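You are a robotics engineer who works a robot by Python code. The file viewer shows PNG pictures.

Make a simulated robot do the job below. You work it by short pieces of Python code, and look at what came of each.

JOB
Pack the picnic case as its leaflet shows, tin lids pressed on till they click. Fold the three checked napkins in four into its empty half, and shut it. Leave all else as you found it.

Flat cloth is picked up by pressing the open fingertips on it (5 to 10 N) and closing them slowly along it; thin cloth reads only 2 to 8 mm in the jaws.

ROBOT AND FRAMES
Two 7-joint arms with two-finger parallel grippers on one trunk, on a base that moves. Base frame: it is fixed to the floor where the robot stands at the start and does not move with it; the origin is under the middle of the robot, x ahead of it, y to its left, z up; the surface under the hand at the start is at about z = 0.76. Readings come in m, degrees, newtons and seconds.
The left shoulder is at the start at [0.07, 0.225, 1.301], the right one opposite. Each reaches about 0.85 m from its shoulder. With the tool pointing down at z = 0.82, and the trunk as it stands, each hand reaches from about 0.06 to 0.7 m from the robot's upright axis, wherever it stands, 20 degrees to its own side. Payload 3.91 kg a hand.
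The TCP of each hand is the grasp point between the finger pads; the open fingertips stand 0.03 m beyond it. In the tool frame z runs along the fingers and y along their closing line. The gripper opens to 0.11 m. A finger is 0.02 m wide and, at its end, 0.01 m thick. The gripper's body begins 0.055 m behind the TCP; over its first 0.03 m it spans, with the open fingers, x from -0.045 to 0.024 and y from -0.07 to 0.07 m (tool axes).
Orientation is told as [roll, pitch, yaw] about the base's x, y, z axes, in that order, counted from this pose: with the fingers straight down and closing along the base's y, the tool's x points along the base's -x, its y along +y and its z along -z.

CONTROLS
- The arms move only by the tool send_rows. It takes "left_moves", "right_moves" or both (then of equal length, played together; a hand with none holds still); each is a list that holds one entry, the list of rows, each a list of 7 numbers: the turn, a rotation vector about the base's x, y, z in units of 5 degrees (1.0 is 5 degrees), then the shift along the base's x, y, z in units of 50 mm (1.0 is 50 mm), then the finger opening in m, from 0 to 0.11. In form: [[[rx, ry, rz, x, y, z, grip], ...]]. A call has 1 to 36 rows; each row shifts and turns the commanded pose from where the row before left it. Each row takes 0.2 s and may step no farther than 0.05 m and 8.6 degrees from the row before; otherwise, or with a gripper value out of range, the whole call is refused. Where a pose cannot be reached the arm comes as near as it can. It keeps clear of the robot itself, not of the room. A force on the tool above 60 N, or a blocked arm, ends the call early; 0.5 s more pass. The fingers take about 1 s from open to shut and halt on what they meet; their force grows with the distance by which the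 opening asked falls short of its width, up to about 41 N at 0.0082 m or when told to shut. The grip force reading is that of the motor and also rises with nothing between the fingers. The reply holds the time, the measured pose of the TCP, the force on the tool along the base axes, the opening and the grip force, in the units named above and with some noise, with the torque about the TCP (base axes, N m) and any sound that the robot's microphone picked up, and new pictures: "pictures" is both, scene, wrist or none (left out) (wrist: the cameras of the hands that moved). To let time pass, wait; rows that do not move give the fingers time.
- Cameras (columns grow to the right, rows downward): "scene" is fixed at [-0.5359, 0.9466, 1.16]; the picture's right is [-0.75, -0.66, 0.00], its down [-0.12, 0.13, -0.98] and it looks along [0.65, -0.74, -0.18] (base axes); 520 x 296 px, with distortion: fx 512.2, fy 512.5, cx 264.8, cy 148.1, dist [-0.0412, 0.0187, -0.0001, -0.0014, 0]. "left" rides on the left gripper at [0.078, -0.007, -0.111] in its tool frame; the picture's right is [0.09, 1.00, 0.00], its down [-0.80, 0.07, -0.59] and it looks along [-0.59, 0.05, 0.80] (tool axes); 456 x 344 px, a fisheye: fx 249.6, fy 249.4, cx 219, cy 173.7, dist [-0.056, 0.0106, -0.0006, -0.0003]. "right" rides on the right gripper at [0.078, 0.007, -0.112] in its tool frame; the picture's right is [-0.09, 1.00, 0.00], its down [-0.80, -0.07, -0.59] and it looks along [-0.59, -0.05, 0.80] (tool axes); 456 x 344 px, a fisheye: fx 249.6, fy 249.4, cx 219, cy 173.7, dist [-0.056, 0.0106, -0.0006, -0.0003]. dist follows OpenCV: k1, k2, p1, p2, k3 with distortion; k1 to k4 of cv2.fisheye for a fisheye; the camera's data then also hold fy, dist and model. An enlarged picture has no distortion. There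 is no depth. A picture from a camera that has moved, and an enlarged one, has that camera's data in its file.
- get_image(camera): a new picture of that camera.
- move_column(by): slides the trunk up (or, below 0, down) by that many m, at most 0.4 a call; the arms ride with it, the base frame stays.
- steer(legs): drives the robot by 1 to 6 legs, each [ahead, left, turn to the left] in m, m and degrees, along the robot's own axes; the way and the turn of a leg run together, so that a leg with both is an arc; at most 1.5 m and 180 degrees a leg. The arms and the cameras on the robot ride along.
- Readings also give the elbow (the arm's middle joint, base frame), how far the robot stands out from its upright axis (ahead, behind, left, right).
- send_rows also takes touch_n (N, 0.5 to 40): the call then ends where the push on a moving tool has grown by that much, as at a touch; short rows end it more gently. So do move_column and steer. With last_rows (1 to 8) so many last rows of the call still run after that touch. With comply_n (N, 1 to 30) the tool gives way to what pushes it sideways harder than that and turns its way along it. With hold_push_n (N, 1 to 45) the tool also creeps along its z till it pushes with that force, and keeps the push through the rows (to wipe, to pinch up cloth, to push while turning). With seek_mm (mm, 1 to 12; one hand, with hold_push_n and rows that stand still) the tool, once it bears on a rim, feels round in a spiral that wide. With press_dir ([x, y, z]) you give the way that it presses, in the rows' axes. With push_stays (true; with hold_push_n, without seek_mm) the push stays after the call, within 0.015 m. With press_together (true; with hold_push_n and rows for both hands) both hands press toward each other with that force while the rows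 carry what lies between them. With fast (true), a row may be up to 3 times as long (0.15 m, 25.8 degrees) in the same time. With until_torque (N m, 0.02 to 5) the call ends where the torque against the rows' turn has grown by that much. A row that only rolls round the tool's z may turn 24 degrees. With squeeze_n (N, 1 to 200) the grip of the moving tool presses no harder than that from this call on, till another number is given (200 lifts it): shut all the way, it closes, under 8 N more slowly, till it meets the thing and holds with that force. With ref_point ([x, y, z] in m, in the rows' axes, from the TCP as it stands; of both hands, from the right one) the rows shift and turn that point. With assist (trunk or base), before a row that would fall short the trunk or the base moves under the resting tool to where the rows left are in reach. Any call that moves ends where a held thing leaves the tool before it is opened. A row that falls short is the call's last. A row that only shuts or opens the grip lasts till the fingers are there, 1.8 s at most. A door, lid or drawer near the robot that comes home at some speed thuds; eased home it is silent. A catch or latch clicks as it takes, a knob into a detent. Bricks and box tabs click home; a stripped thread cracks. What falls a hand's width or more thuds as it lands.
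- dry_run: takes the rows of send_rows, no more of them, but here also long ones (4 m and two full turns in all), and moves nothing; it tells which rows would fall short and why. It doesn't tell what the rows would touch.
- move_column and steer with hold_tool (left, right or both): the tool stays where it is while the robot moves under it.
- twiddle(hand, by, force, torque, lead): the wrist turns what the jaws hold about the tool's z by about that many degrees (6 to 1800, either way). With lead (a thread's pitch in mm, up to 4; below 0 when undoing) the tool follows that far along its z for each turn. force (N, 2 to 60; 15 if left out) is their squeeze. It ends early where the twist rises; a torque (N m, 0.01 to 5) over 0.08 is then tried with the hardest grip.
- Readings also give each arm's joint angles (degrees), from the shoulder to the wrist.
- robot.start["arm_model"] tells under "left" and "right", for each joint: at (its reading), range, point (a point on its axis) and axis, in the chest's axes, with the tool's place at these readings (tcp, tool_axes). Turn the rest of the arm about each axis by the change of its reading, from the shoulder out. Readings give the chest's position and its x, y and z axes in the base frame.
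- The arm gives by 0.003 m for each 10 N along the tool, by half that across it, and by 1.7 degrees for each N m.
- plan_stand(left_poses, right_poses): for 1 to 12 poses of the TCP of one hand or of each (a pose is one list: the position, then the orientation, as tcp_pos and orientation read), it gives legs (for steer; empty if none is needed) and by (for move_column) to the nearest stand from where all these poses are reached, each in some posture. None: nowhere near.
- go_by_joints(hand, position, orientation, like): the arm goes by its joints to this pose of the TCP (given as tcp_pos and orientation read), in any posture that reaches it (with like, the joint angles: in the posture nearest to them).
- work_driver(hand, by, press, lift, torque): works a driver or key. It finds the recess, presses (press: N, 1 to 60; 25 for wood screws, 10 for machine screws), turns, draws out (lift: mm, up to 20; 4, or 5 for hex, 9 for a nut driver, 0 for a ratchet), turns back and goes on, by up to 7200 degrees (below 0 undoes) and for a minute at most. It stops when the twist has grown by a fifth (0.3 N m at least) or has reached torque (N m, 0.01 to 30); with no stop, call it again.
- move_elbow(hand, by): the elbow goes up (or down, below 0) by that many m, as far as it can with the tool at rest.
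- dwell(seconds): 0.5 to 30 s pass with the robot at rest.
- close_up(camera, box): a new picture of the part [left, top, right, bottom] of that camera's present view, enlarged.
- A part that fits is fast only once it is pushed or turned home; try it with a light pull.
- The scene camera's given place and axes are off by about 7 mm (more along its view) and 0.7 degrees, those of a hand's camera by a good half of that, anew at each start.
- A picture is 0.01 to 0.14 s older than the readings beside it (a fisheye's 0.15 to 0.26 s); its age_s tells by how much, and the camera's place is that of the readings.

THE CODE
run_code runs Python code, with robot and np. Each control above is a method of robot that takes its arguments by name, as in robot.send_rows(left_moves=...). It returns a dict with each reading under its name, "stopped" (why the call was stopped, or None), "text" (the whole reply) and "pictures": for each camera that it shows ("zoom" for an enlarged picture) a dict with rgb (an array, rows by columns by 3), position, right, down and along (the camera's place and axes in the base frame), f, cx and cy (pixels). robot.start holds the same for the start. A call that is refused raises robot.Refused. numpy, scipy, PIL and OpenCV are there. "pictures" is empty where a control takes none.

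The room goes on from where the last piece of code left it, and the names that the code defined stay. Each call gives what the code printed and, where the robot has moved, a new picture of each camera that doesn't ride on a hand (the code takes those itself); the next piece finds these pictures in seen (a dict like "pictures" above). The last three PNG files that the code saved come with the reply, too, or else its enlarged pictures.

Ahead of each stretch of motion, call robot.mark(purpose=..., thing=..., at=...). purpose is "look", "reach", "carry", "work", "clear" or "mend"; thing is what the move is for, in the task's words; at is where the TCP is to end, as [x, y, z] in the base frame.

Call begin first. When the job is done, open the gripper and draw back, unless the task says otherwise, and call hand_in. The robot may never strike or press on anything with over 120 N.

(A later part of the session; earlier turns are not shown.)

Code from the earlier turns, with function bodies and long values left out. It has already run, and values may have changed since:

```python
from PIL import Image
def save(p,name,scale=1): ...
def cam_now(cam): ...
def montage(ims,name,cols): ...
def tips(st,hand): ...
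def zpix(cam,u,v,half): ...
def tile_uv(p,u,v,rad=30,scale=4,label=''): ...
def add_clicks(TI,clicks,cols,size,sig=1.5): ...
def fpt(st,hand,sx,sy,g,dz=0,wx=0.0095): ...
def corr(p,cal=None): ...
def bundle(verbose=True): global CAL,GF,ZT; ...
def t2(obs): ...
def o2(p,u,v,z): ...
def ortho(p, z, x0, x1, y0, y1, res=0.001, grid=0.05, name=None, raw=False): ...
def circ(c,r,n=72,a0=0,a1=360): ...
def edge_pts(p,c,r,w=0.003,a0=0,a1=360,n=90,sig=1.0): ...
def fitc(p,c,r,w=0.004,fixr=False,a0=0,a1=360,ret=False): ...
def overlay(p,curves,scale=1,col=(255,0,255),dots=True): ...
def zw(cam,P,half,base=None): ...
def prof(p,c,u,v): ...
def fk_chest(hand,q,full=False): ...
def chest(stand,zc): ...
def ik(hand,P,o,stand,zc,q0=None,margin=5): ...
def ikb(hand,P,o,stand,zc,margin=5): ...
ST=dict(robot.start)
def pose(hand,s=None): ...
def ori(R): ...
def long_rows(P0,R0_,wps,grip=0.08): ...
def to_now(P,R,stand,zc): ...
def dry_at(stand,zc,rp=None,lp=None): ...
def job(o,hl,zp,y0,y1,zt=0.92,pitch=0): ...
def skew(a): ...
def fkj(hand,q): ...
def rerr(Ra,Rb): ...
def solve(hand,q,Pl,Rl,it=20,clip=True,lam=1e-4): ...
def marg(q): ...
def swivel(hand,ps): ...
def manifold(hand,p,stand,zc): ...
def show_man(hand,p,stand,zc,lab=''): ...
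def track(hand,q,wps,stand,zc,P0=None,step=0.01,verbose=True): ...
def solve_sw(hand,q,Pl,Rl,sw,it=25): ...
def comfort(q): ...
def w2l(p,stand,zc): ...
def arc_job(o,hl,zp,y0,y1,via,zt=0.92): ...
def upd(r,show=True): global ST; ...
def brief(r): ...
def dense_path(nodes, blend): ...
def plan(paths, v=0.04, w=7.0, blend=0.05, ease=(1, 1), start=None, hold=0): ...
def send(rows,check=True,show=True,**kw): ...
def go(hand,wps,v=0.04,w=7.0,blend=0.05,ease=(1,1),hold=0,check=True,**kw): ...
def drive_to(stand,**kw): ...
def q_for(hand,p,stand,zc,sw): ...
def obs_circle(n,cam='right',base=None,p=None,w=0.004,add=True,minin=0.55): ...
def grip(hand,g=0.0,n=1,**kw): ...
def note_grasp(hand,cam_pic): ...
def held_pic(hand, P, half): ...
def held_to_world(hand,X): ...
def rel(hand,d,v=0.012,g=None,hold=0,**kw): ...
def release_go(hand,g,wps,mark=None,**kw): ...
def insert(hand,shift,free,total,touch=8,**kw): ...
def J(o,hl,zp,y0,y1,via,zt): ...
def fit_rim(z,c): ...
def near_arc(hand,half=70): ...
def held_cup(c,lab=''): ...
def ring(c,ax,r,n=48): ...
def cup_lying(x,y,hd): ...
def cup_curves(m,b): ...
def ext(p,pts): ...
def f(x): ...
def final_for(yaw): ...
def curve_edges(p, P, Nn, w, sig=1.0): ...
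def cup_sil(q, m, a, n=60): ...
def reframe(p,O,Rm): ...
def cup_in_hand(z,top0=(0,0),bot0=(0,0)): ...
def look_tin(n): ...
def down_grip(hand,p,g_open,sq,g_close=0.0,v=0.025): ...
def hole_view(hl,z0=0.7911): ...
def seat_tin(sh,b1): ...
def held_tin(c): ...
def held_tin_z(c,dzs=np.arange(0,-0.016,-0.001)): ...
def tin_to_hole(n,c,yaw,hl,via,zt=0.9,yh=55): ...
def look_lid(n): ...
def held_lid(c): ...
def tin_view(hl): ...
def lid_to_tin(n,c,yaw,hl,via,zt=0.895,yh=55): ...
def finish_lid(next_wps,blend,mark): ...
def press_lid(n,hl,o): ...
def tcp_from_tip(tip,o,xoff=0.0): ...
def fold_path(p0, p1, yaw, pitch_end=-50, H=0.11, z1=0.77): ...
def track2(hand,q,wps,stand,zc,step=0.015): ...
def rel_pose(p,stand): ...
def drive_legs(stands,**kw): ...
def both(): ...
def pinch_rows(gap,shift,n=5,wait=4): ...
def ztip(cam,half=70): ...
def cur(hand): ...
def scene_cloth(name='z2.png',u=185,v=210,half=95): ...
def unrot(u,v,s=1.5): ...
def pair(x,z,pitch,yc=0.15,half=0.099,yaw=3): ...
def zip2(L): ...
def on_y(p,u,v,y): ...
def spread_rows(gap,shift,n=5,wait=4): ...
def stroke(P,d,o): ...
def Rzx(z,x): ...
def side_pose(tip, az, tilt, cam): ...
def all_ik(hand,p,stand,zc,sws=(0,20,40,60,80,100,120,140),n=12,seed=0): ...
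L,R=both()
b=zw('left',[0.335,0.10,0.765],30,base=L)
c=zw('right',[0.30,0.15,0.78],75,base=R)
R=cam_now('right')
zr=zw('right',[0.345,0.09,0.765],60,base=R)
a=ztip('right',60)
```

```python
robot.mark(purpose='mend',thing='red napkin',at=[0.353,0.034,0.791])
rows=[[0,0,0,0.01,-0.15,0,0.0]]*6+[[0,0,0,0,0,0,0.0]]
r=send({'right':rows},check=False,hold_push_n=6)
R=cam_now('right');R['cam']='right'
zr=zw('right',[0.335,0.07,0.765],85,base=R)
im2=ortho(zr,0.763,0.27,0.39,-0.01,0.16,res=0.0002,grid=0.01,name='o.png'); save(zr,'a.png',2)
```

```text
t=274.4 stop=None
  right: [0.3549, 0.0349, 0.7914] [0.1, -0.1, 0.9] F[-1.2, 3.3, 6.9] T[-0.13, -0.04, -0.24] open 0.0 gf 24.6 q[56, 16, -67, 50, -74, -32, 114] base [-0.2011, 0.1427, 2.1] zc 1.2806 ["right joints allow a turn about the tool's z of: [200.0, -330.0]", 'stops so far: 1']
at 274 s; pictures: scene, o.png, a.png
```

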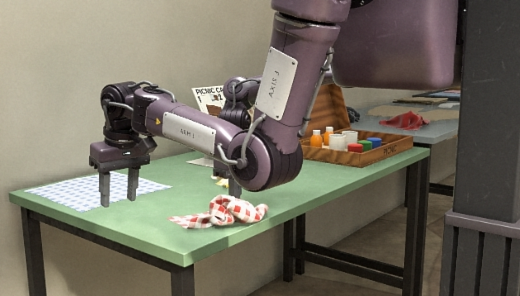

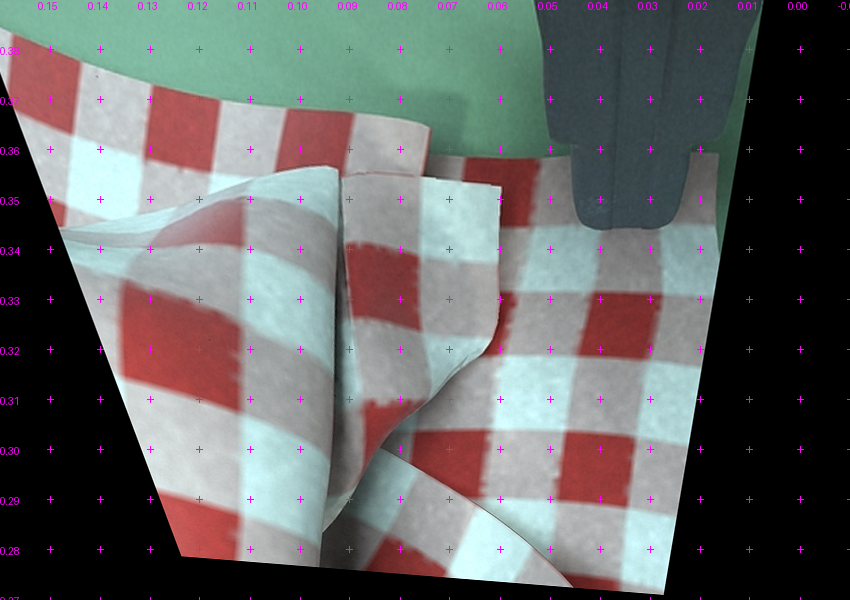

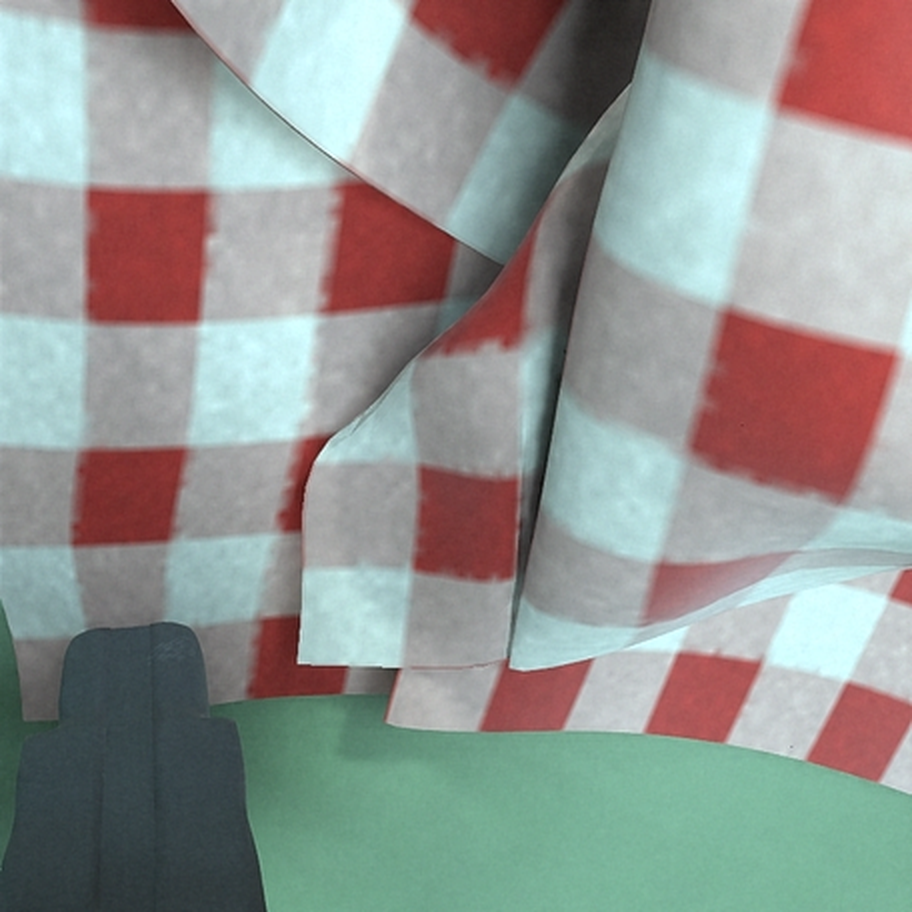

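```python
L=cam_now('left');L['cam']='left'
zl=zw('left',[0.35,0.19,0.765],70,base=L)
im=ortho(zl,0.763,0.27,0.44,0.08,0.27,res=0.00025,grid=0.01,name='o.png'); save(zl,'a.png',2)
```

```text
at 274 s; pictures: o.png, a.png
```

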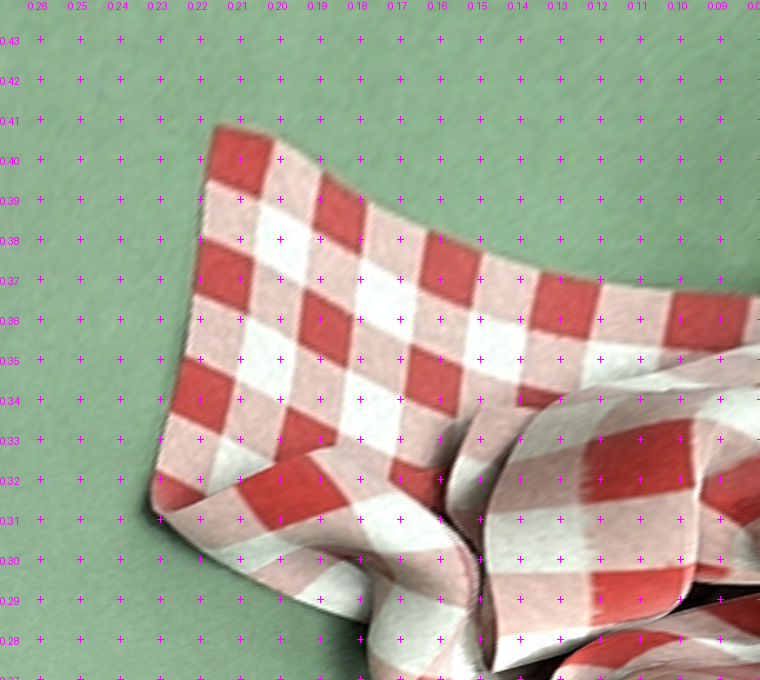

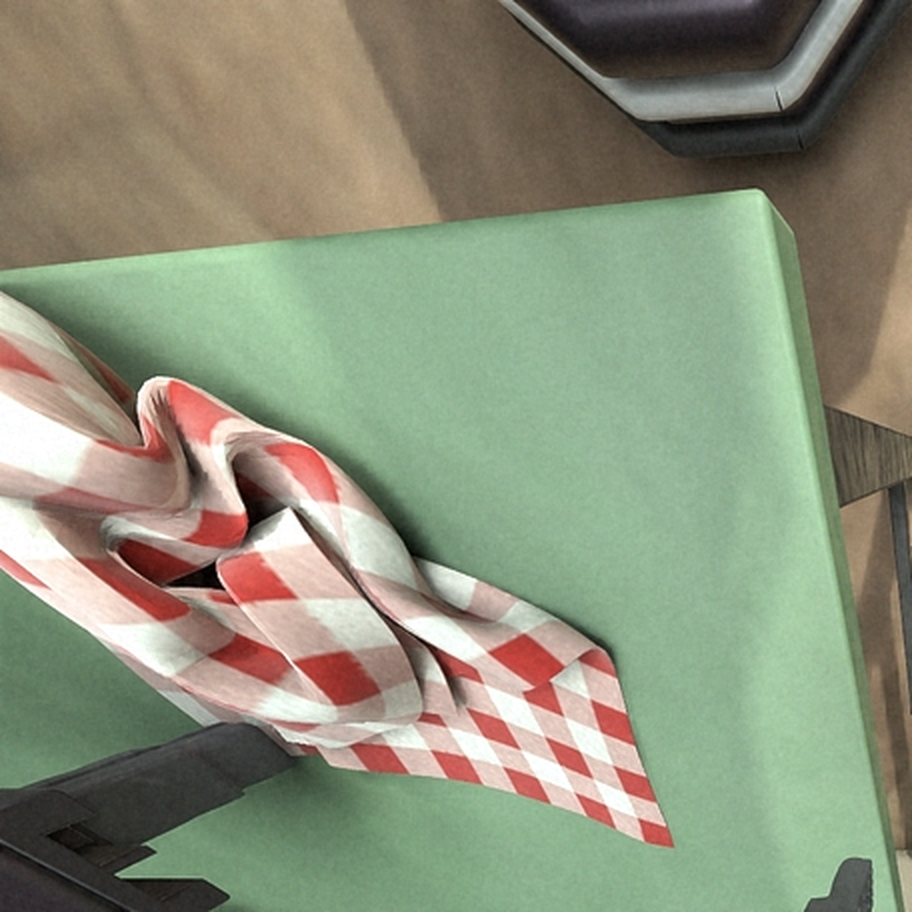

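```python
Pr,Rr=pose('right');tipr=Pr+Rr[:,2]*0.03
def lean(f): return tcp_from_tip(tipr+[0,0,0.0012*f],[12*f,0,1])+[0.0]
paths={'left':[[0.375,0.26,0.85,0,-6,-14,0.04],[0.3845,0.192,0.82,0,-3,-20,0.04],[0.3845,0.192,0.7925,0,-3,-20,0.04]],'right':[lean(0.7),lean(1),lean(1)]}
rows=plan(paths,v=0.03,blend=0.03)
d=robot.dry_run(left_moves=[rows['left']],right_moves=[rows['right']]);print(d['text'])
print(track2('left',np.array(ST['left_joint angles']),paths['left'],ST['robot x, y, heading'],1.28))
```

```text
every row is in reach
(array([ 32.9849, -13.3725, -16.9747,  47.2387,   8.5161, -79.6548,
        -9.1144]), 0, 10, (2, np.int64(2)), -13)
at 274 s; pictures: scene
```

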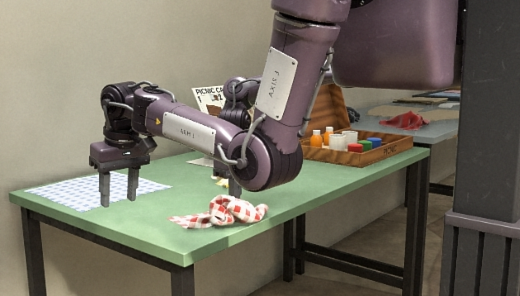

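```python
robot.mark(purpose='reach',thing='red napkin',at=[0.3845,0.192,0.7925])
SHOW=['left','right']
r=send(rows,check=False)
if not r['stopped']:
    L=cam_now('left');L['cam']='left'
    a=ztip('left',70)
    robot.mark(purpose='work',thing='red napkin',at=[0.3845,0.192,0.791])
    r=send({'left':pinch_rows(0.04,(0,0))},check=False,hold_push_n=7)
    b=ztip('left',70)
    save(a,'a.png',1.5);save(b,'b.png',1.5)
```

```text
t=277.1 stop=None
  left: [0.385, 0.191, 0.7927] [0.1, -3.0, -20.0] F[-0.5, -0.7, 0.4] T[0.13, -0.17, 0.12] open 0.0395 gf 0.0 q[32, -11, -18, 50, -4, -81, 3]
  right: [0.3544, 0.0272, 0.7925] [11.8, 0.0, 0.9] F[-2.1, -1.0, 8.9] T[0.08, 0.17, -0.25] open 0.0 gf 25.1 q[52, 22, -62, 54, -71, -23, 108] base [-0.2011, 0.1427, 2.1] zc 1.2808 ["left joints allow a turn about the tool's z of: [310.0, -10.0]", "right joints allow a turn about the tool's z of: [150.0, -330.0]", 'stops so far: 1']
t=281.3 stop=None
  left: [0.386, 0.1902, 0.7916] [0.1, -3.4, -20.1] F[-1.1, -2.0, 8.0] T[0.08, -0.11, 0.07] open 0.0018 gf 41.2 q[33, -11, -18, 49, -4, -80, 3]
  right: [0.3543, 0.0271, 0.7925] [11.8, -0.1, 0.9] F[-1.3, -0.7, 8.2] T[0.08, 0.14, -0.25] open 0.0 gf 25.2 q[52, 22, -62, 54, -71, -23, 107] base [-0.2011, 0.1426, 2.1] zc 1.2808 ["left joints allow a turn about the tool's z of: [310.0, -10.0]", 'stops so far: 1']
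at 281 s; pictures: scene, a.png, b.png
```

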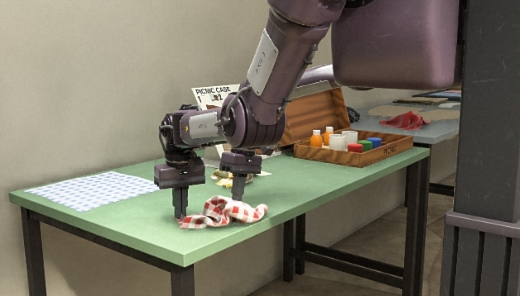

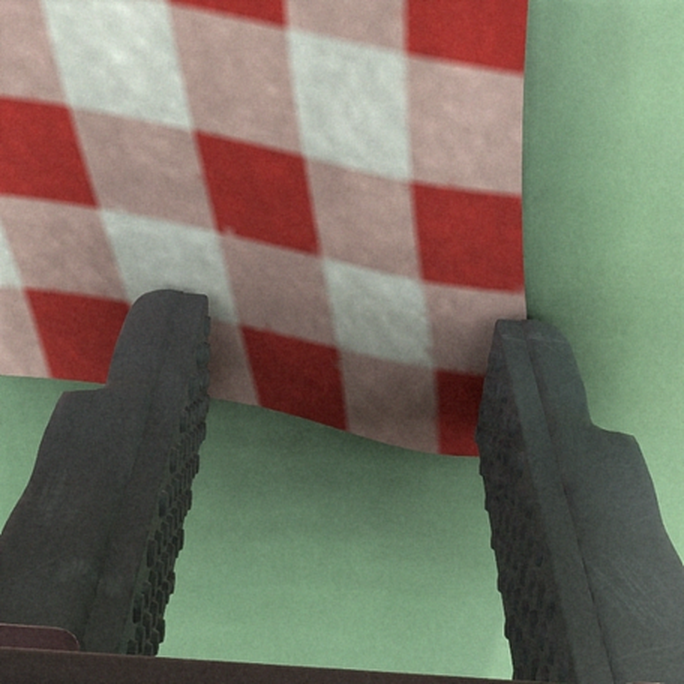

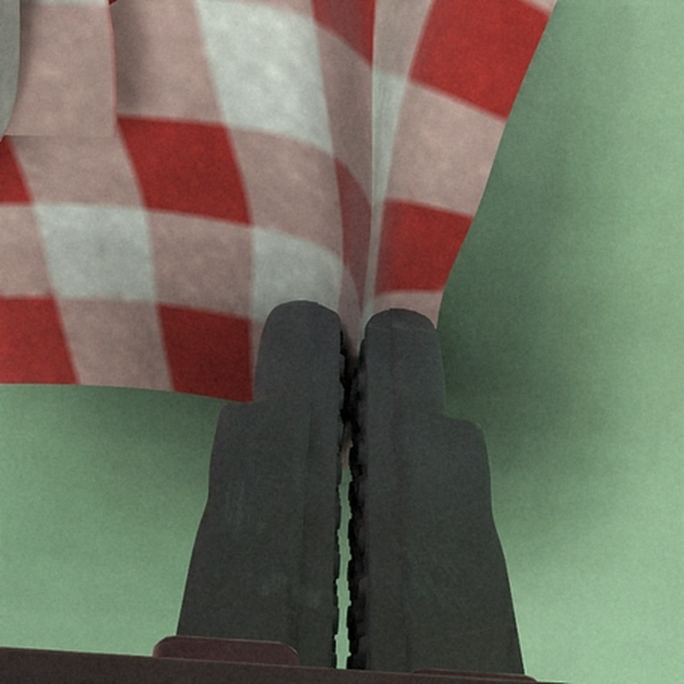

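```python
robot.mark(purpose='work',thing='red napkin',at=[0.37,0.258,0.805])
r=go('left',[[0.382,0.21,0.803,0,-3,-14,0],[0.37,0.258,0.805,0,-3,0,0]],v=0.015,hold=1)
L,R=both()
zr=zw('right',[0.335,0.07,0.765],95,base=R)
im2=ortho(zr,0.763,0.27,0.39,-0.01,0.16,res=0.0002,grid=0.01,name='o.png'); save(zr,'a.png',2)
z=scene_cloth('z2.png')
```

```text
t=283.2 stop=None
  left: [0.3683, 0.2593, 0.8011] [0.0, -2.6, 0.0] F[-0.2, -1.7, 0.2] T[0.3, -0.04, 0.11] open 0.0018 gf 41.4 q[25, -6, -14, 64, 3, -86, 10]
  right: [0.3544, 0.0272, 0.7925] [11.7, 0.0, 0.9] F[-2.1, -1.2, 8.9] T[0.07, 0.18, -0.25] open 0.0 gf 25.3 q[52, 22, -62, 54, -71, -23, 108] base [-0.2011, 0.1427, 2.1] zc 1.2808 ["left joints allow a turn about the tool's z of: [330.0, -50.0]", 'stops so far: 1']
at 283 s; pictures: scene, o.png, a.png, z2.png
```

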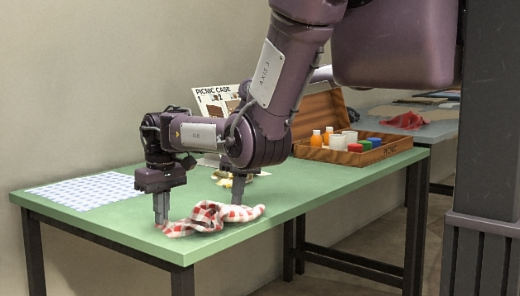

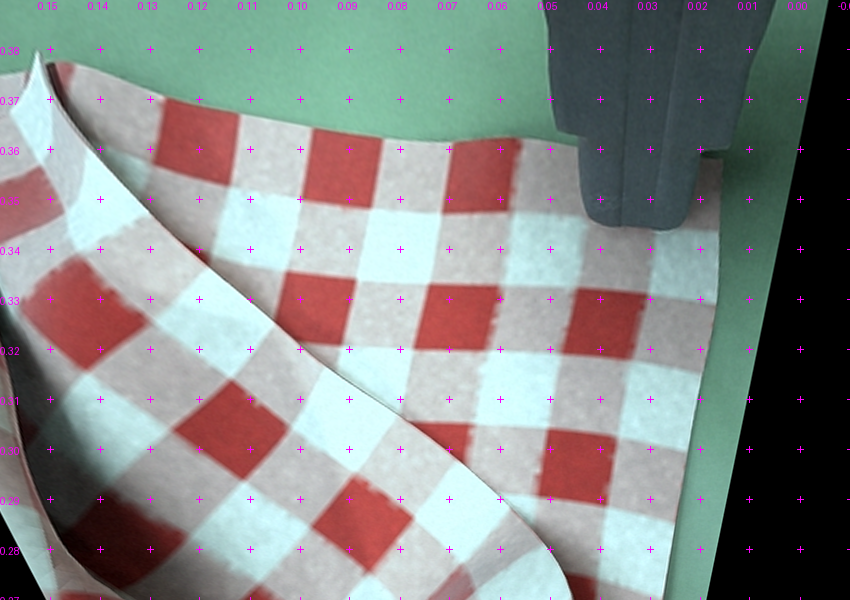

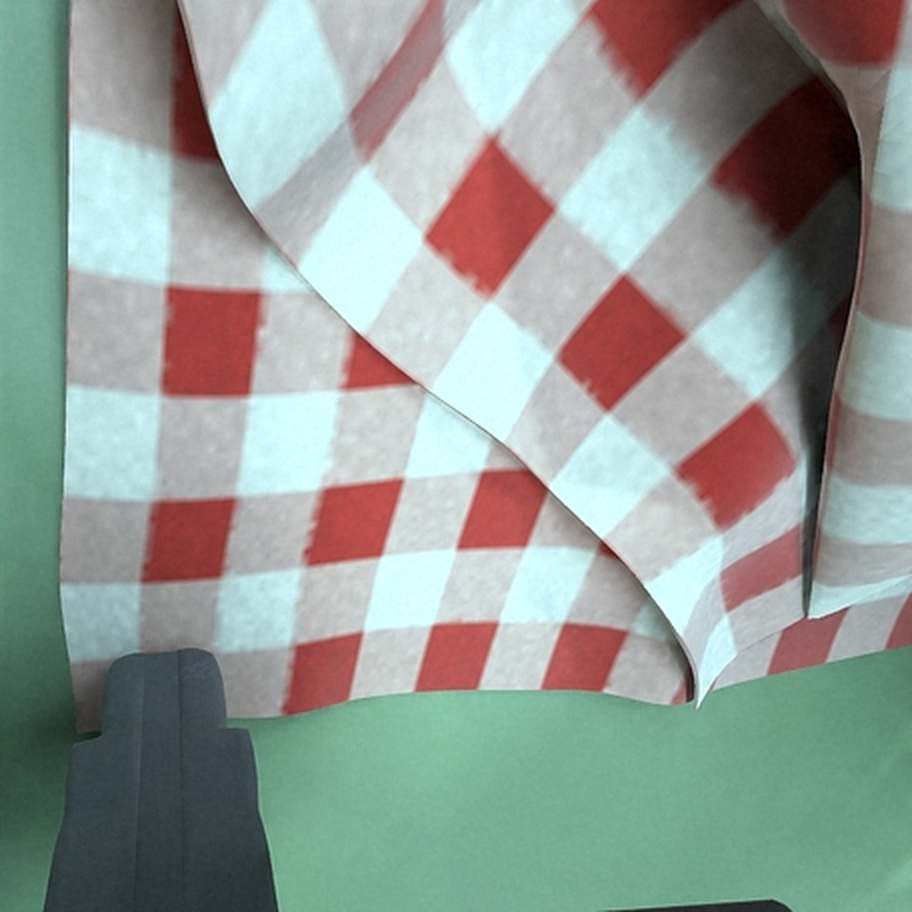

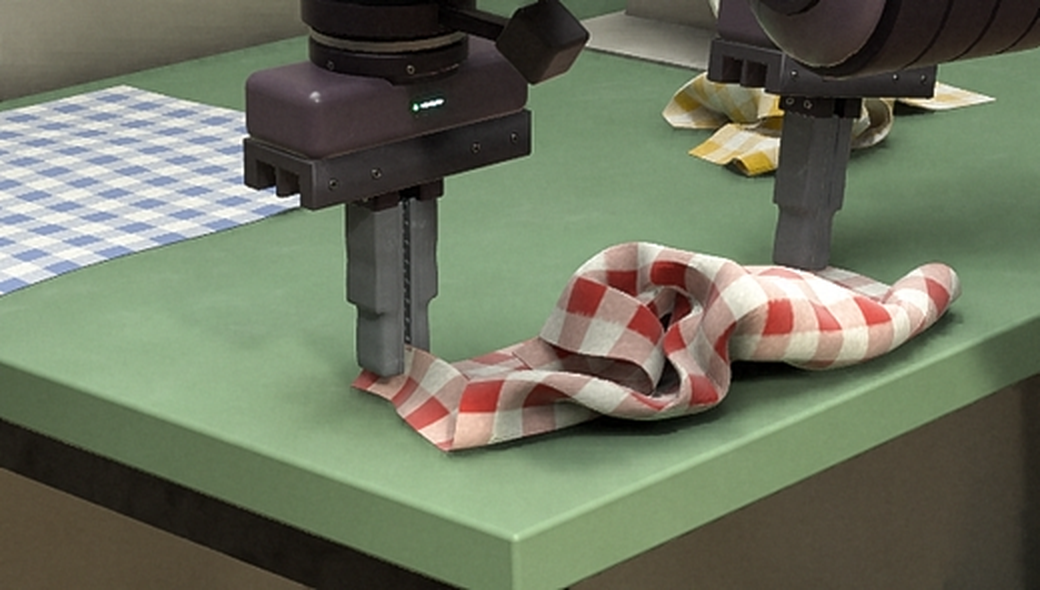

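```python
robot.mark(purpose='reach',thing='red napkin',at=[0.346,0.044,0.7925])
r=go('right',[[0.354,0.029,0.804,0,0,0,0.0],[0.348,0.042,0.808,0,0,-2,0.04]],v=0.012,blend=0.004,hold=2)
r=go('right',[[0.346,0.044,0.7925,0,0,-2,0.04]],v=0.012)
a=ztip('right',70)
robot.mark(purpose='work',thing='red napkin',at=[0.346,0.063,0.791])
r=send({'right':pinch_rows(0.04,(0.001,0.019))},check=False,hold_push_n=7)
b=ztip('right',70)
save(a,'a.png',1.5);save(b,'b.png',1.5)
```

```text
t=284.6 stop=None
  left: [0.3688, 0.2591, 0.801] [0.0, -2.6, -0.1] F[0.2, -1.0, 0.5] T[0.21, 0.03, -0.02] open 0.0018 gf 41.0 q[25, -6, -14, 64, 3, -86, 10]
  right: [0.3479, 0.0416, 0.8047] [0.0, 0.1, -1.9] F[0.2, -2.1, 0.4] T[0.23, 0.12, -0.18] open 0.0395 gf 0.0 q[55, 17, -66, 54, -78, -34, 120] base [-0.2011, 0.1426, 2.1] zc 1.2807 ["right joints allow a turn about the tool's z of: [200.0, -330.0]", 'stops so far: 1']
t=285.6 stop=None
  left: [0.3689, 0.2591, 0.801] [0.0, -2.6, -0.1] F[0.2, -1.0, 0.6] T[0.22, 0.04, -0.02] open 0.0018 gf 41.4 q[25, -6, -14, 64, 3, -86, 10]
  right: [0.3457, 0.0438, 0.7925] [0.0, 0.1, -1.9] F[-0.9, 0.6, 2.1] T[-0.18, -0.23, -0.09] open 0.0395 gf 0.1 q[54, 16, -66, 52, -76, -34, 118] base [-0.2011, 0.1427, 2.1] zc 1.2807 ["right joints allow a turn about the tool's z of: [190.0, -330.0]", 'stops so far: 1']
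t=287.9 stop=None
  left: [0.3687, 0.2592, 0.8009] [0.0, -2.6, -0.1] F[0.2, -1.0, 0.6] T[0.22, 0.02, 0.01] open 0.0018 gf 40.8 q[25, -6, -14, 64, 3, -86, 10]
  right: [0.3471, 0.0633, 0.7914] [0.0, -0.2, -2.3] F[0.7, -0.5, 6.2] T[-0.15, 0.04, -0.19] open 0.0021 gf 14.6 q[55, 13, -66, 50, -75, -35, 119] base [-0.2011, 0.1427, 2.1] zc 1.2807 ["right joints allow a turn about the tool's z of: [180.0, -340.0]", 'stops so far: 1']
at 288 s; pictures: scene, a.png, b.png
```

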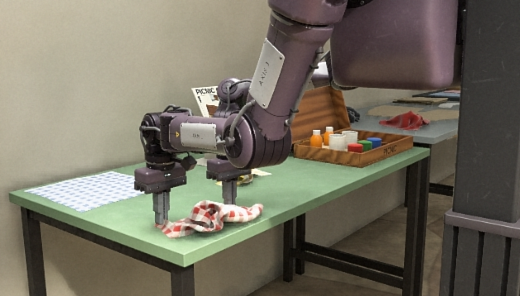

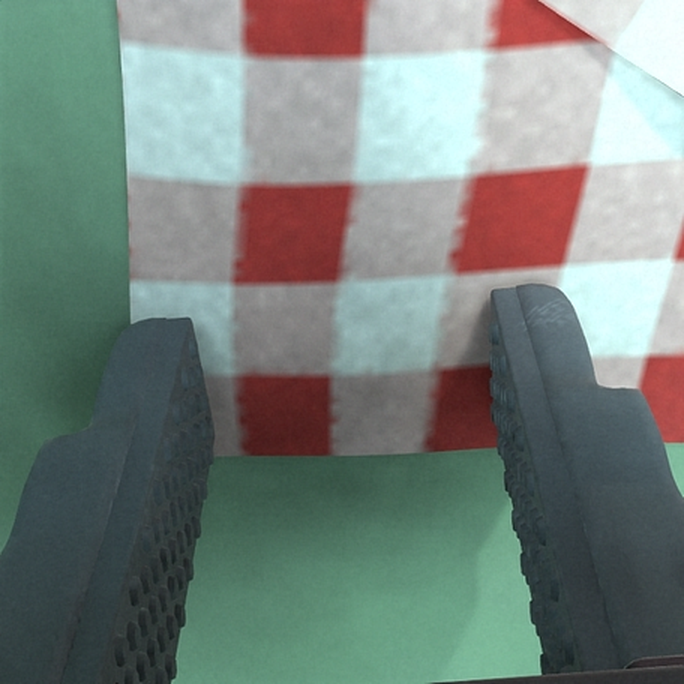

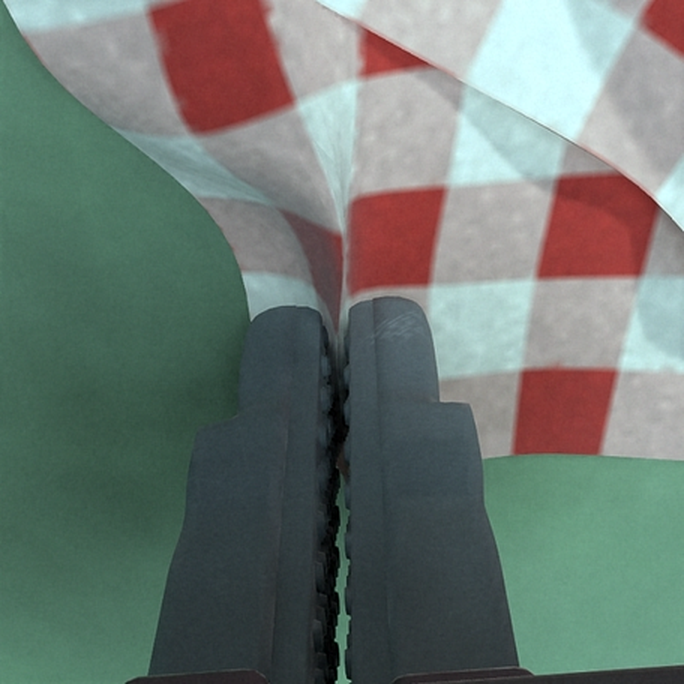

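```python
robot.mark(purpose='work',thing='red napkin',at=[0.447,0.205,1.095])
W=[pair(0.36,0.83,-12,yc=0.165,half=.099),pair(0.40,0.96,-42,yc=0.185,half=.1),pair(0.475,1.09,-70,yc=0.205,half=.1)]
P=zip2(W)
for h_ in P: P[h_]=[p+[0.0] for p in P[h_]]
rows=plan(P,v=0.035,hold=3)
r=send(rows)
z=scene_cloth('z2.png',u=170,v=165,half=140)
L,R=both();montage([Image.fromarray(L['rgb']),Image.fromarray(R['rgb'])],'m.png',2)
```

```text
t=291.0 stop=None
  left: [0.4422, 0.304, 1.1006] [-0.3, -70.0, 3.3] F[-0.2, -1.2, -0.5] T[0.11, -0.23, 0.08] open 0.0018 gf 40.9 q[24, 22, -34, 108, 23, -57, 20]
  right: [0.4516, 0.1034, 1.0981] [-0.7, -70.1, 3.6] F[-2.5, 0.5, -1.8] T[-0.06, -0.13, -0.12] open 0.0021 gf 14.2 q[79, 36, -93, 103, -17, -65, 107] base [-0.2011, 0.1426, 2.1] zc 1.2809 ["left joints allow a turn about the tool's z of: [340.0, -70.0]", "right joints allow a turn about the tool's z of: [190.0, -350.0]", 'stops so far: 1']
at 294 s; pictures: scene, z2.png, m.png
```

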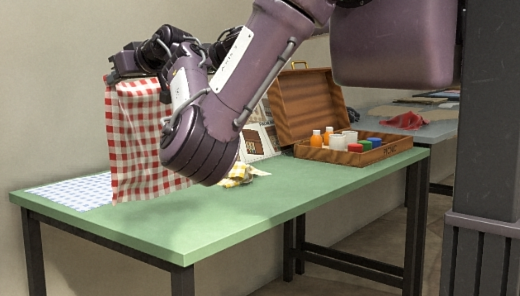

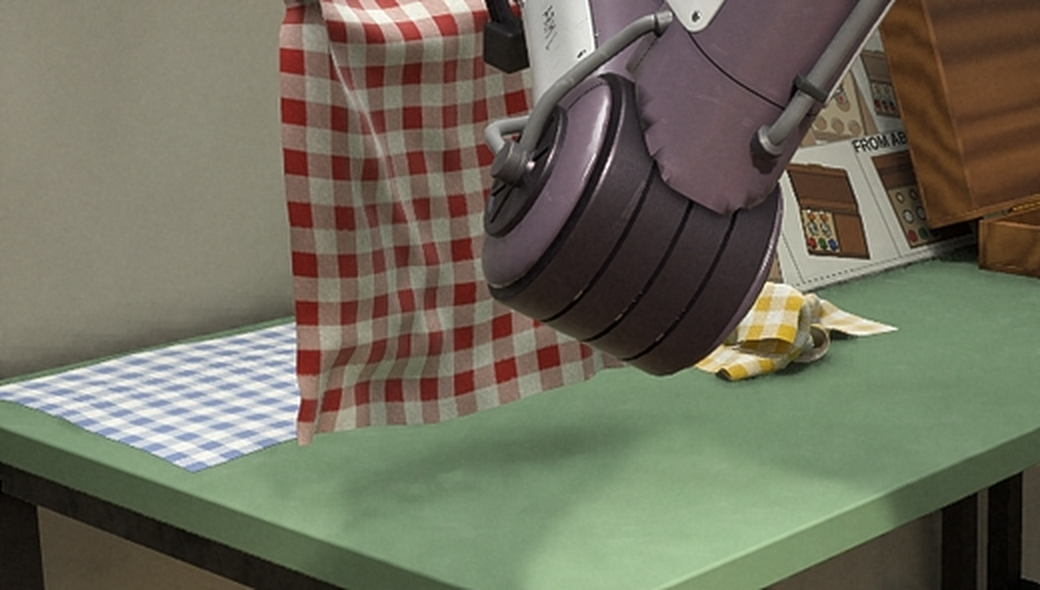

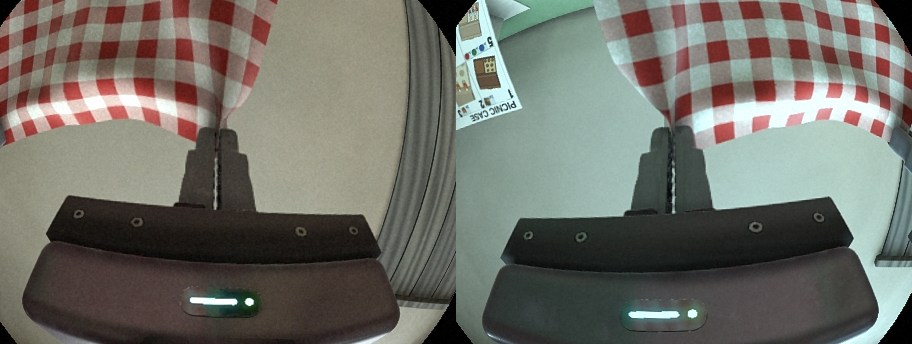

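```python
def pr(x,z,pitch,y0=0.221,half=0.1):
    return pair(x,z,pitch,yc=y0+(x-0.35)*0.052,half=half)
def zg(W,g=0.0):
    P=zip2(W)
    return {h_:[p+[g] for p in P[h_]] for h_ in P}
robot.mark(purpose='work',thing='red napkin',at=[0.28,0.22,0.94])
W=[pr(0.475,1.055,-70),pr(0.42,1.025,-66),pr(0.36,0.985,-60),pr(0.305,0.925,-55)]
rows=plan(zg(W),v=0.018,blend=0.04,hold=2)
W2=[pr(0.285,0.868,-48),pr(0.335,0.845,-30),pr(0.372,0.80,-15),pr(0.40,0.7665,-5)]
allrows=plan(zg(W+W2),v=0.03,blend=0.02)
d=robot.dry_run(left_moves=[allrows['left']],right_moves=[allrows['right']]);print(d['text'])
if 'every row' in d['text']:
    r=send(rows)
    z=scene_cloth('z2.png',u=170,v=190,half=110)
    L,R=both();montage([Image.fromarray(L['rgb']),Image.fromarray(R['rgb'])],'m.png',2)
```

```text
every row is in reach
t=298.2 stop=None
  left: [0.2749, 0.3164, 0.9421] [-0.1, -54.9, 3.1] F[2.4, -0.6, -0.1] T[0.24, 0.1, 0.09] open 0.0018 gf 41.2 q[-4, 36, -42, 123, 38, -54, 18]
  right: [0.2855, 0.1181, 0.9422] [0.5, -54.7, 2.8] F[-1.2, 1.6, -0.1] T[0.03, 0.08, -0.29] open 0.0021 gf 14.8 q[66, 36, -106, 116, -8, -78, 110] base [-0.2011, 0.1427, 2.1] zc 1.281 ["left joints allow a turn about the tool's z of: [330.0, -120.0]", "right joints allow a turn about the tool's z of: [190.0, -360.0]", 'stops so far: 1']
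at 298 s; pictures: scene, z2.png, m.png
```

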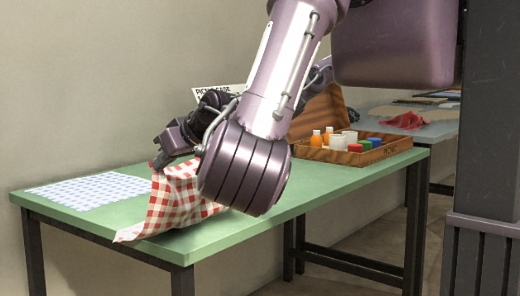

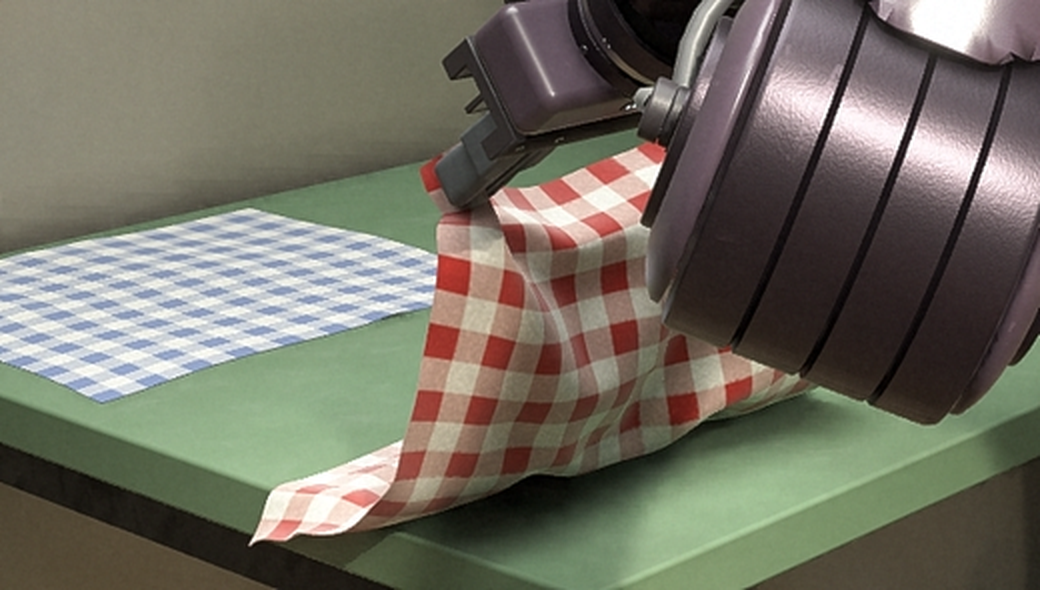

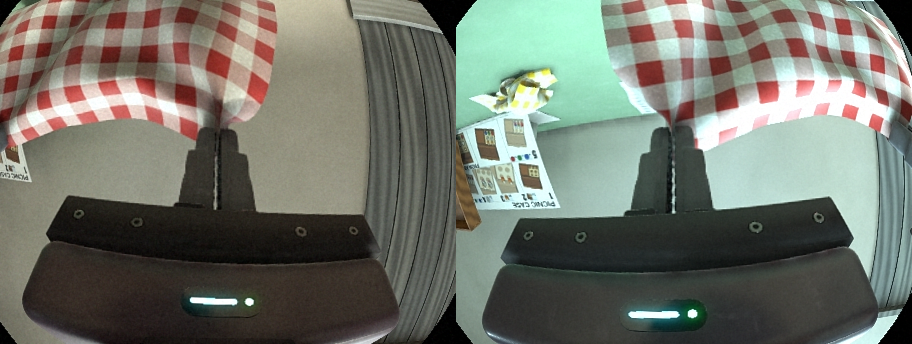

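```python
for uv in [(270,492),(330,466),(400,441)]: print(uv,o2(z,*uv,0.762))
print('corner',o2(z,250,545,0.75),o2(z,250,545,0.745),o2(z,250,545,0.755))
print('table edge',o2(z,130,442,0.76),o2(z,500,568,0.76))
```

```text
(270, 492) [0.4197 0.3442 0.762 ]
(330, 466) [0.4288 0.3049 0.762 ]
(400, 441) [0.4335 0.2607 0.762 ]
corner [0.3957 0.3712 0.75  ] [0.407  0.3642 0.745 ] [0.3843 0.3782 0.755 ]
table edge [0.5397 0.3464 0.76  ] [0.2674 0.3294 0.76  ]
at 298 s; pictures: none, as the robot has not moved
```

```python
robot.mark(purpose='work',thing='red napkin',at=[0.41,0.224,0.797])
W2=[pr(0.293,0.868,-48),pr(0.345,0.845,-30),pr(0.384,0.80,-15)]
r=send(plan(zg(W2),v=0.018,w=5,blend=0.03,hold=2))
z=scene_cloth('z2.png',u=160,v=215,half=95)
L,R=both()
a=ortho(L,0.762,0.24,0.48,0.20,0.42,res=0.0004,grid=0.02);b=ortho(R,0.762,0.24,0.48,0.02,0.24,res=0.0004,grid=0.02)
montage([a,b],'o.png',2);montage([Image.fromarray(L['rgb']),Image.fromarray(R['rgb'])],'m.png',2)
```

```text
t=301.1 stop=None
  left: [0.3715, 0.3219, 0.8292] [0.0, -15.2, 2.7] F[-0.1, -0.6, 0.0] T[0.12, 0.06, 0.03] open 0.0018 gf 41.2 q[16, 2, -10, 80, -11, -81, 21]
  right: [0.381, 0.1224, 0.8286] [0.2, -15.1, 3.2] F[-1.0, -1.5, 2.4] T[0.0, -0.22, -0.07] open 0.0021 gf 14.3 q[46, 10, -52, 60, -64, -56, 104] base [-0.2011, 0.1426, 2.1] zc 1.2805 ["left joints allow a turn about the tool's z of: [330.0, -100.0]", "right joints allow a turn about the tool's z of: [160.0, -340.0]", 'stops so far: 1']
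at 301 s; pictures: scene, z2.png, o.png, m.png
```

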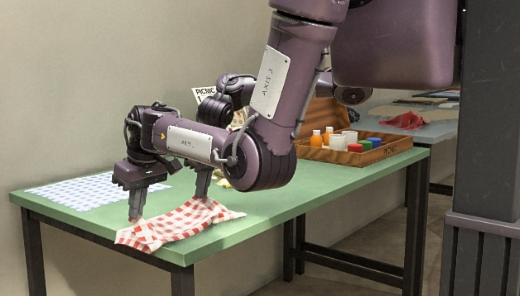

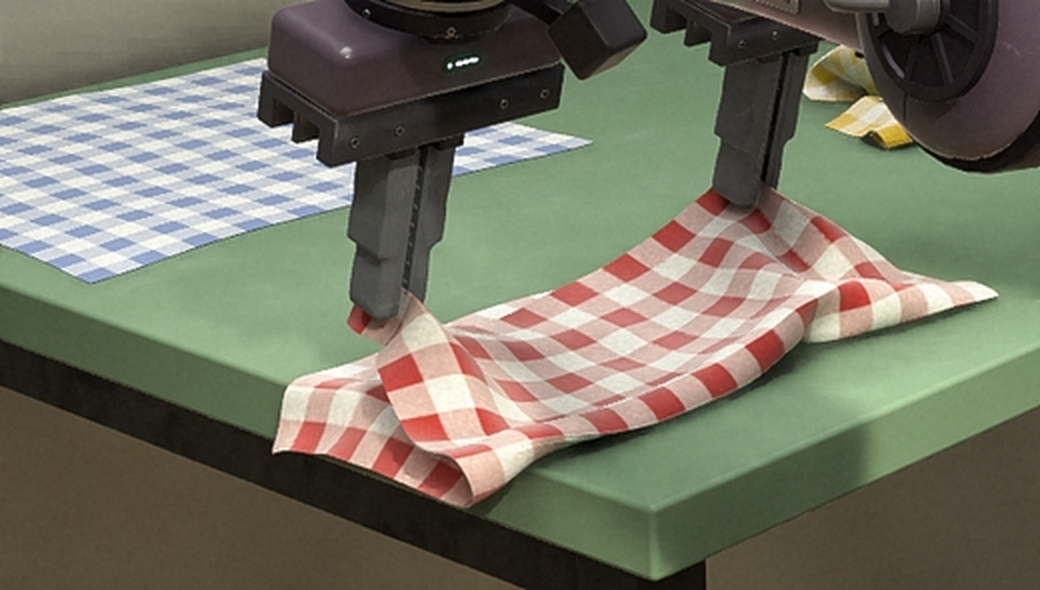

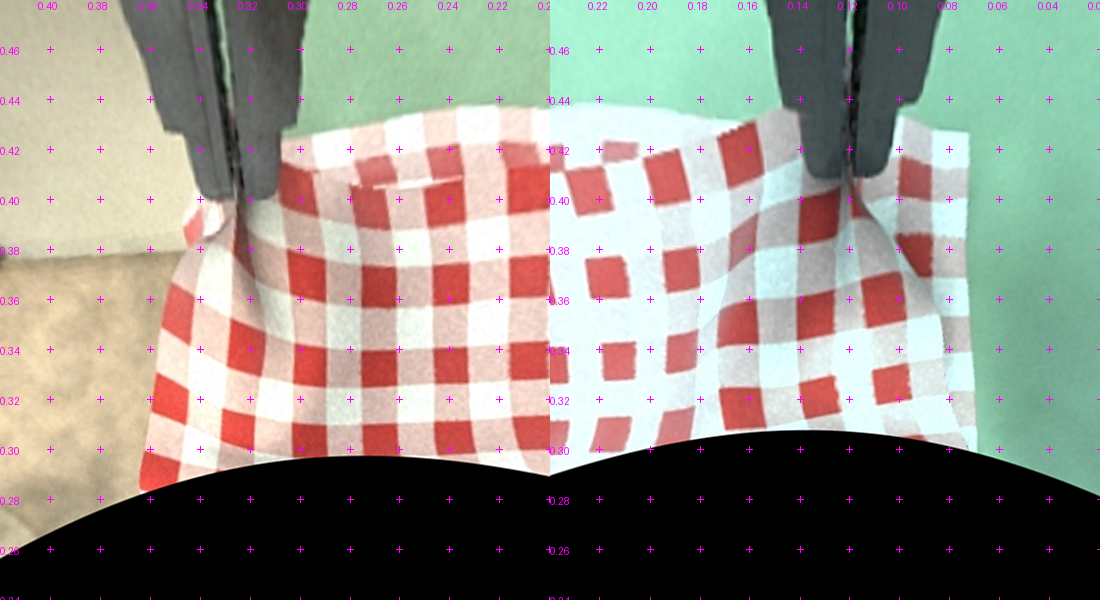

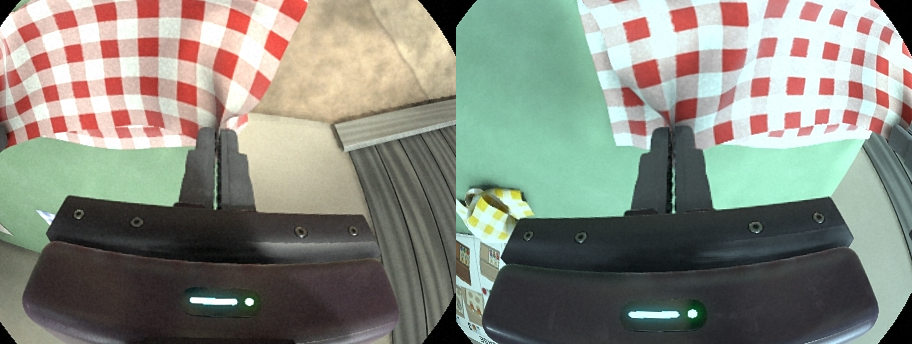

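```python
r=send(plan(zg([pr(0.404,0.778,-8),pr(0.413,0.7645,-3)]),v=0.012,w=5,blend=0.01,hold=1))
z=scene_cloth('z2.png',u=160,v=215,half=95)
L,R=both()
a=ortho(L,0.763,0.30,0.46,0.22,0.40,res=0.0003,grid=0.02);b=ortho(R,0.763,0.30,0.46,0.04,0.22,res=0.0003,grid=0.02)
montage([a,b],'o.png',2)
```

```text
t=303.0 stop=None
  left: [0.4065, 0.3242, 0.7937] [0.1, -2.8, 3.3] F[0.2, -0.8, 0.6] T[0.02, 0.15, 0.08] open 0.0018 gf 40.7 q[32, -2, -7, 53, -11, -82, 19]
  right: [0.4193, 0.1252, 0.7929] [-0.4, -3.0, 2.8] F[-1.9, 1.0, 1.0] T[-0.14, -0.22, -0.4] open 0.0021 gf 14.3 q[62, -11, -42, 6, -49, -49, 73] base [-0.2011, 0.1426, 2.1] zc 1.2805 ["left joints allow a turn about the tool's z of: [320.0, -140.0]", "right joints allow a turn about the tool's z of: [100.0, -240.0]", 'stops so far: 1']
at 303 s; pictures: scene, z2.png, o.png
```

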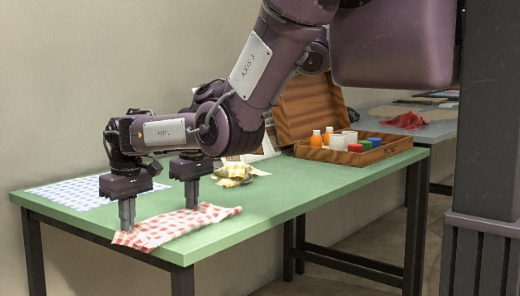

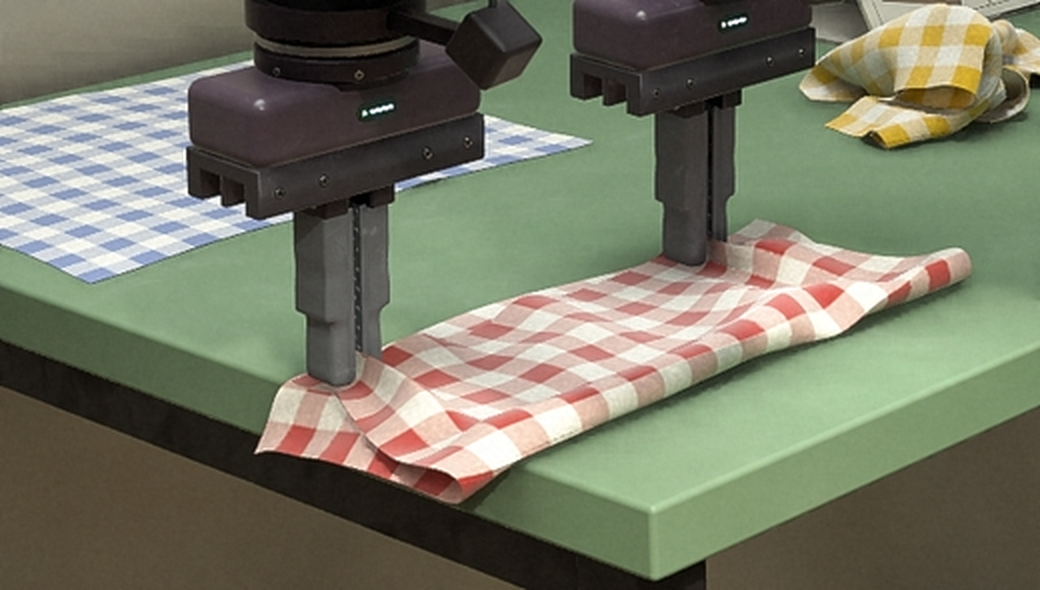

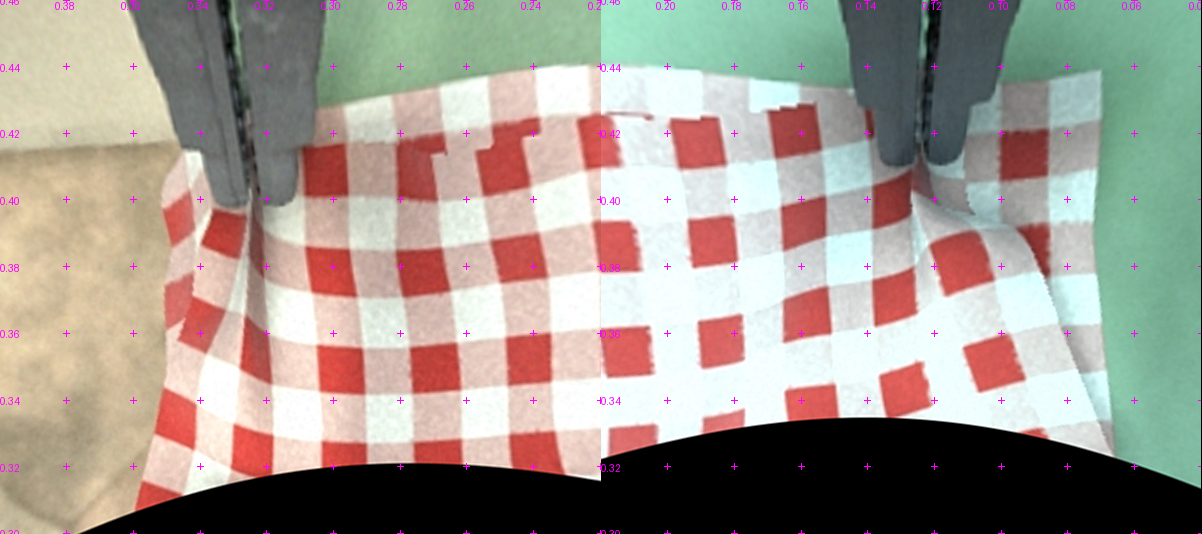

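```python
robot.mark(purpose='clear',thing='red napkin',at=[0.40,0.10,0.86])
r=send({'left':spread_rows(0.044,(-0.001,0.021),wait=3),'right':spread_rows(0.044,(0.0,-0.021),wait=3)},check=False,hold_push_n=5)
cl,cr=cur('left'),cur('right')
P={'left':[[cl[0]-0.002,cl[1]+0.004,0.815,0,-5,3,0.044],[0.385,0.38,0.87,0,-10,3,0.05]],'right':[[cr[0]-0.004,cr[1]-0.004,0.815,0,-5,3,0.044],[0.385,0.09,0.87,0,-10,3,0.044]]}
r=send(plan(P,v=0.025,blend=0.02,hold=2))
z=scene_cloth('z2.png',u=160,v=215,half=95)
L,R=both()
a=ortho(L,0.763,0.24,0.46,0.22,0.40,res=0.0004,grid=0.02);b=ortho(R,0.763,0.24,0.46,0.04,0.22,res=0.0004,grid=0.02)
montage([a,b],'o.png',2)
```

```text
t=305.5 stop=None
  left: [0.405, 0.3448, 0.7919] [-0.2, -3.1, 3.2] F[1.0, -1.6, 3.4] T[-0.04, -0.04, 0.02] open 0.0442 gf 1.1 q[32, -1, -5, 53, -12, -82, 17]
  right: [0.4197, 0.1059, 0.7921] [-0.1, -2.7, 2.9] F[-0.2, 0.8, 4.1] T[0.02, 0.07, -0.23] open 0.0437 gf 0.1 q[62, -8, -45, 8, -54, -46, 76] base [-0.2011, 0.1427, 2.1] zc 1.2805 ["left joints allow a turn about the tool's z of: [320.0, -170.0]", "right joints allow a turn about the tool's z of: [170.0, -240.0]", 'stops so far: 1']
t=307.7 stop=None
  left: [0.3845, 0.3807, 0.8688] [0.3, -9.8, 3.1] F[-0.3, 0.2, 0.4] T[0.13, -0.13, -0.1] open 0.0512 gf 0.0 q[22, 0, 1, 79, -16, -91, 16]
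  right: [0.3824, 0.0872, 0.8692] [-0.5, -10.4, 3.2] F[-1.3, 1.1, 0.8] T[-0.17, -0.05, -0.11] open 0.0437 gf 0.0 q[51, 12, -48, 60, -81, -54, 114] base [-0.2011, 0.1427, 2.1] zc 1.2807 ["left joints allow a turn about the tool's z of: [280.0, -220.0]", "right joints allow a turn about the tool's z of: [200.0, -340.0]", 'stops so far: 1']
at 308 s; pictures: scene, z2.png, o.png
```

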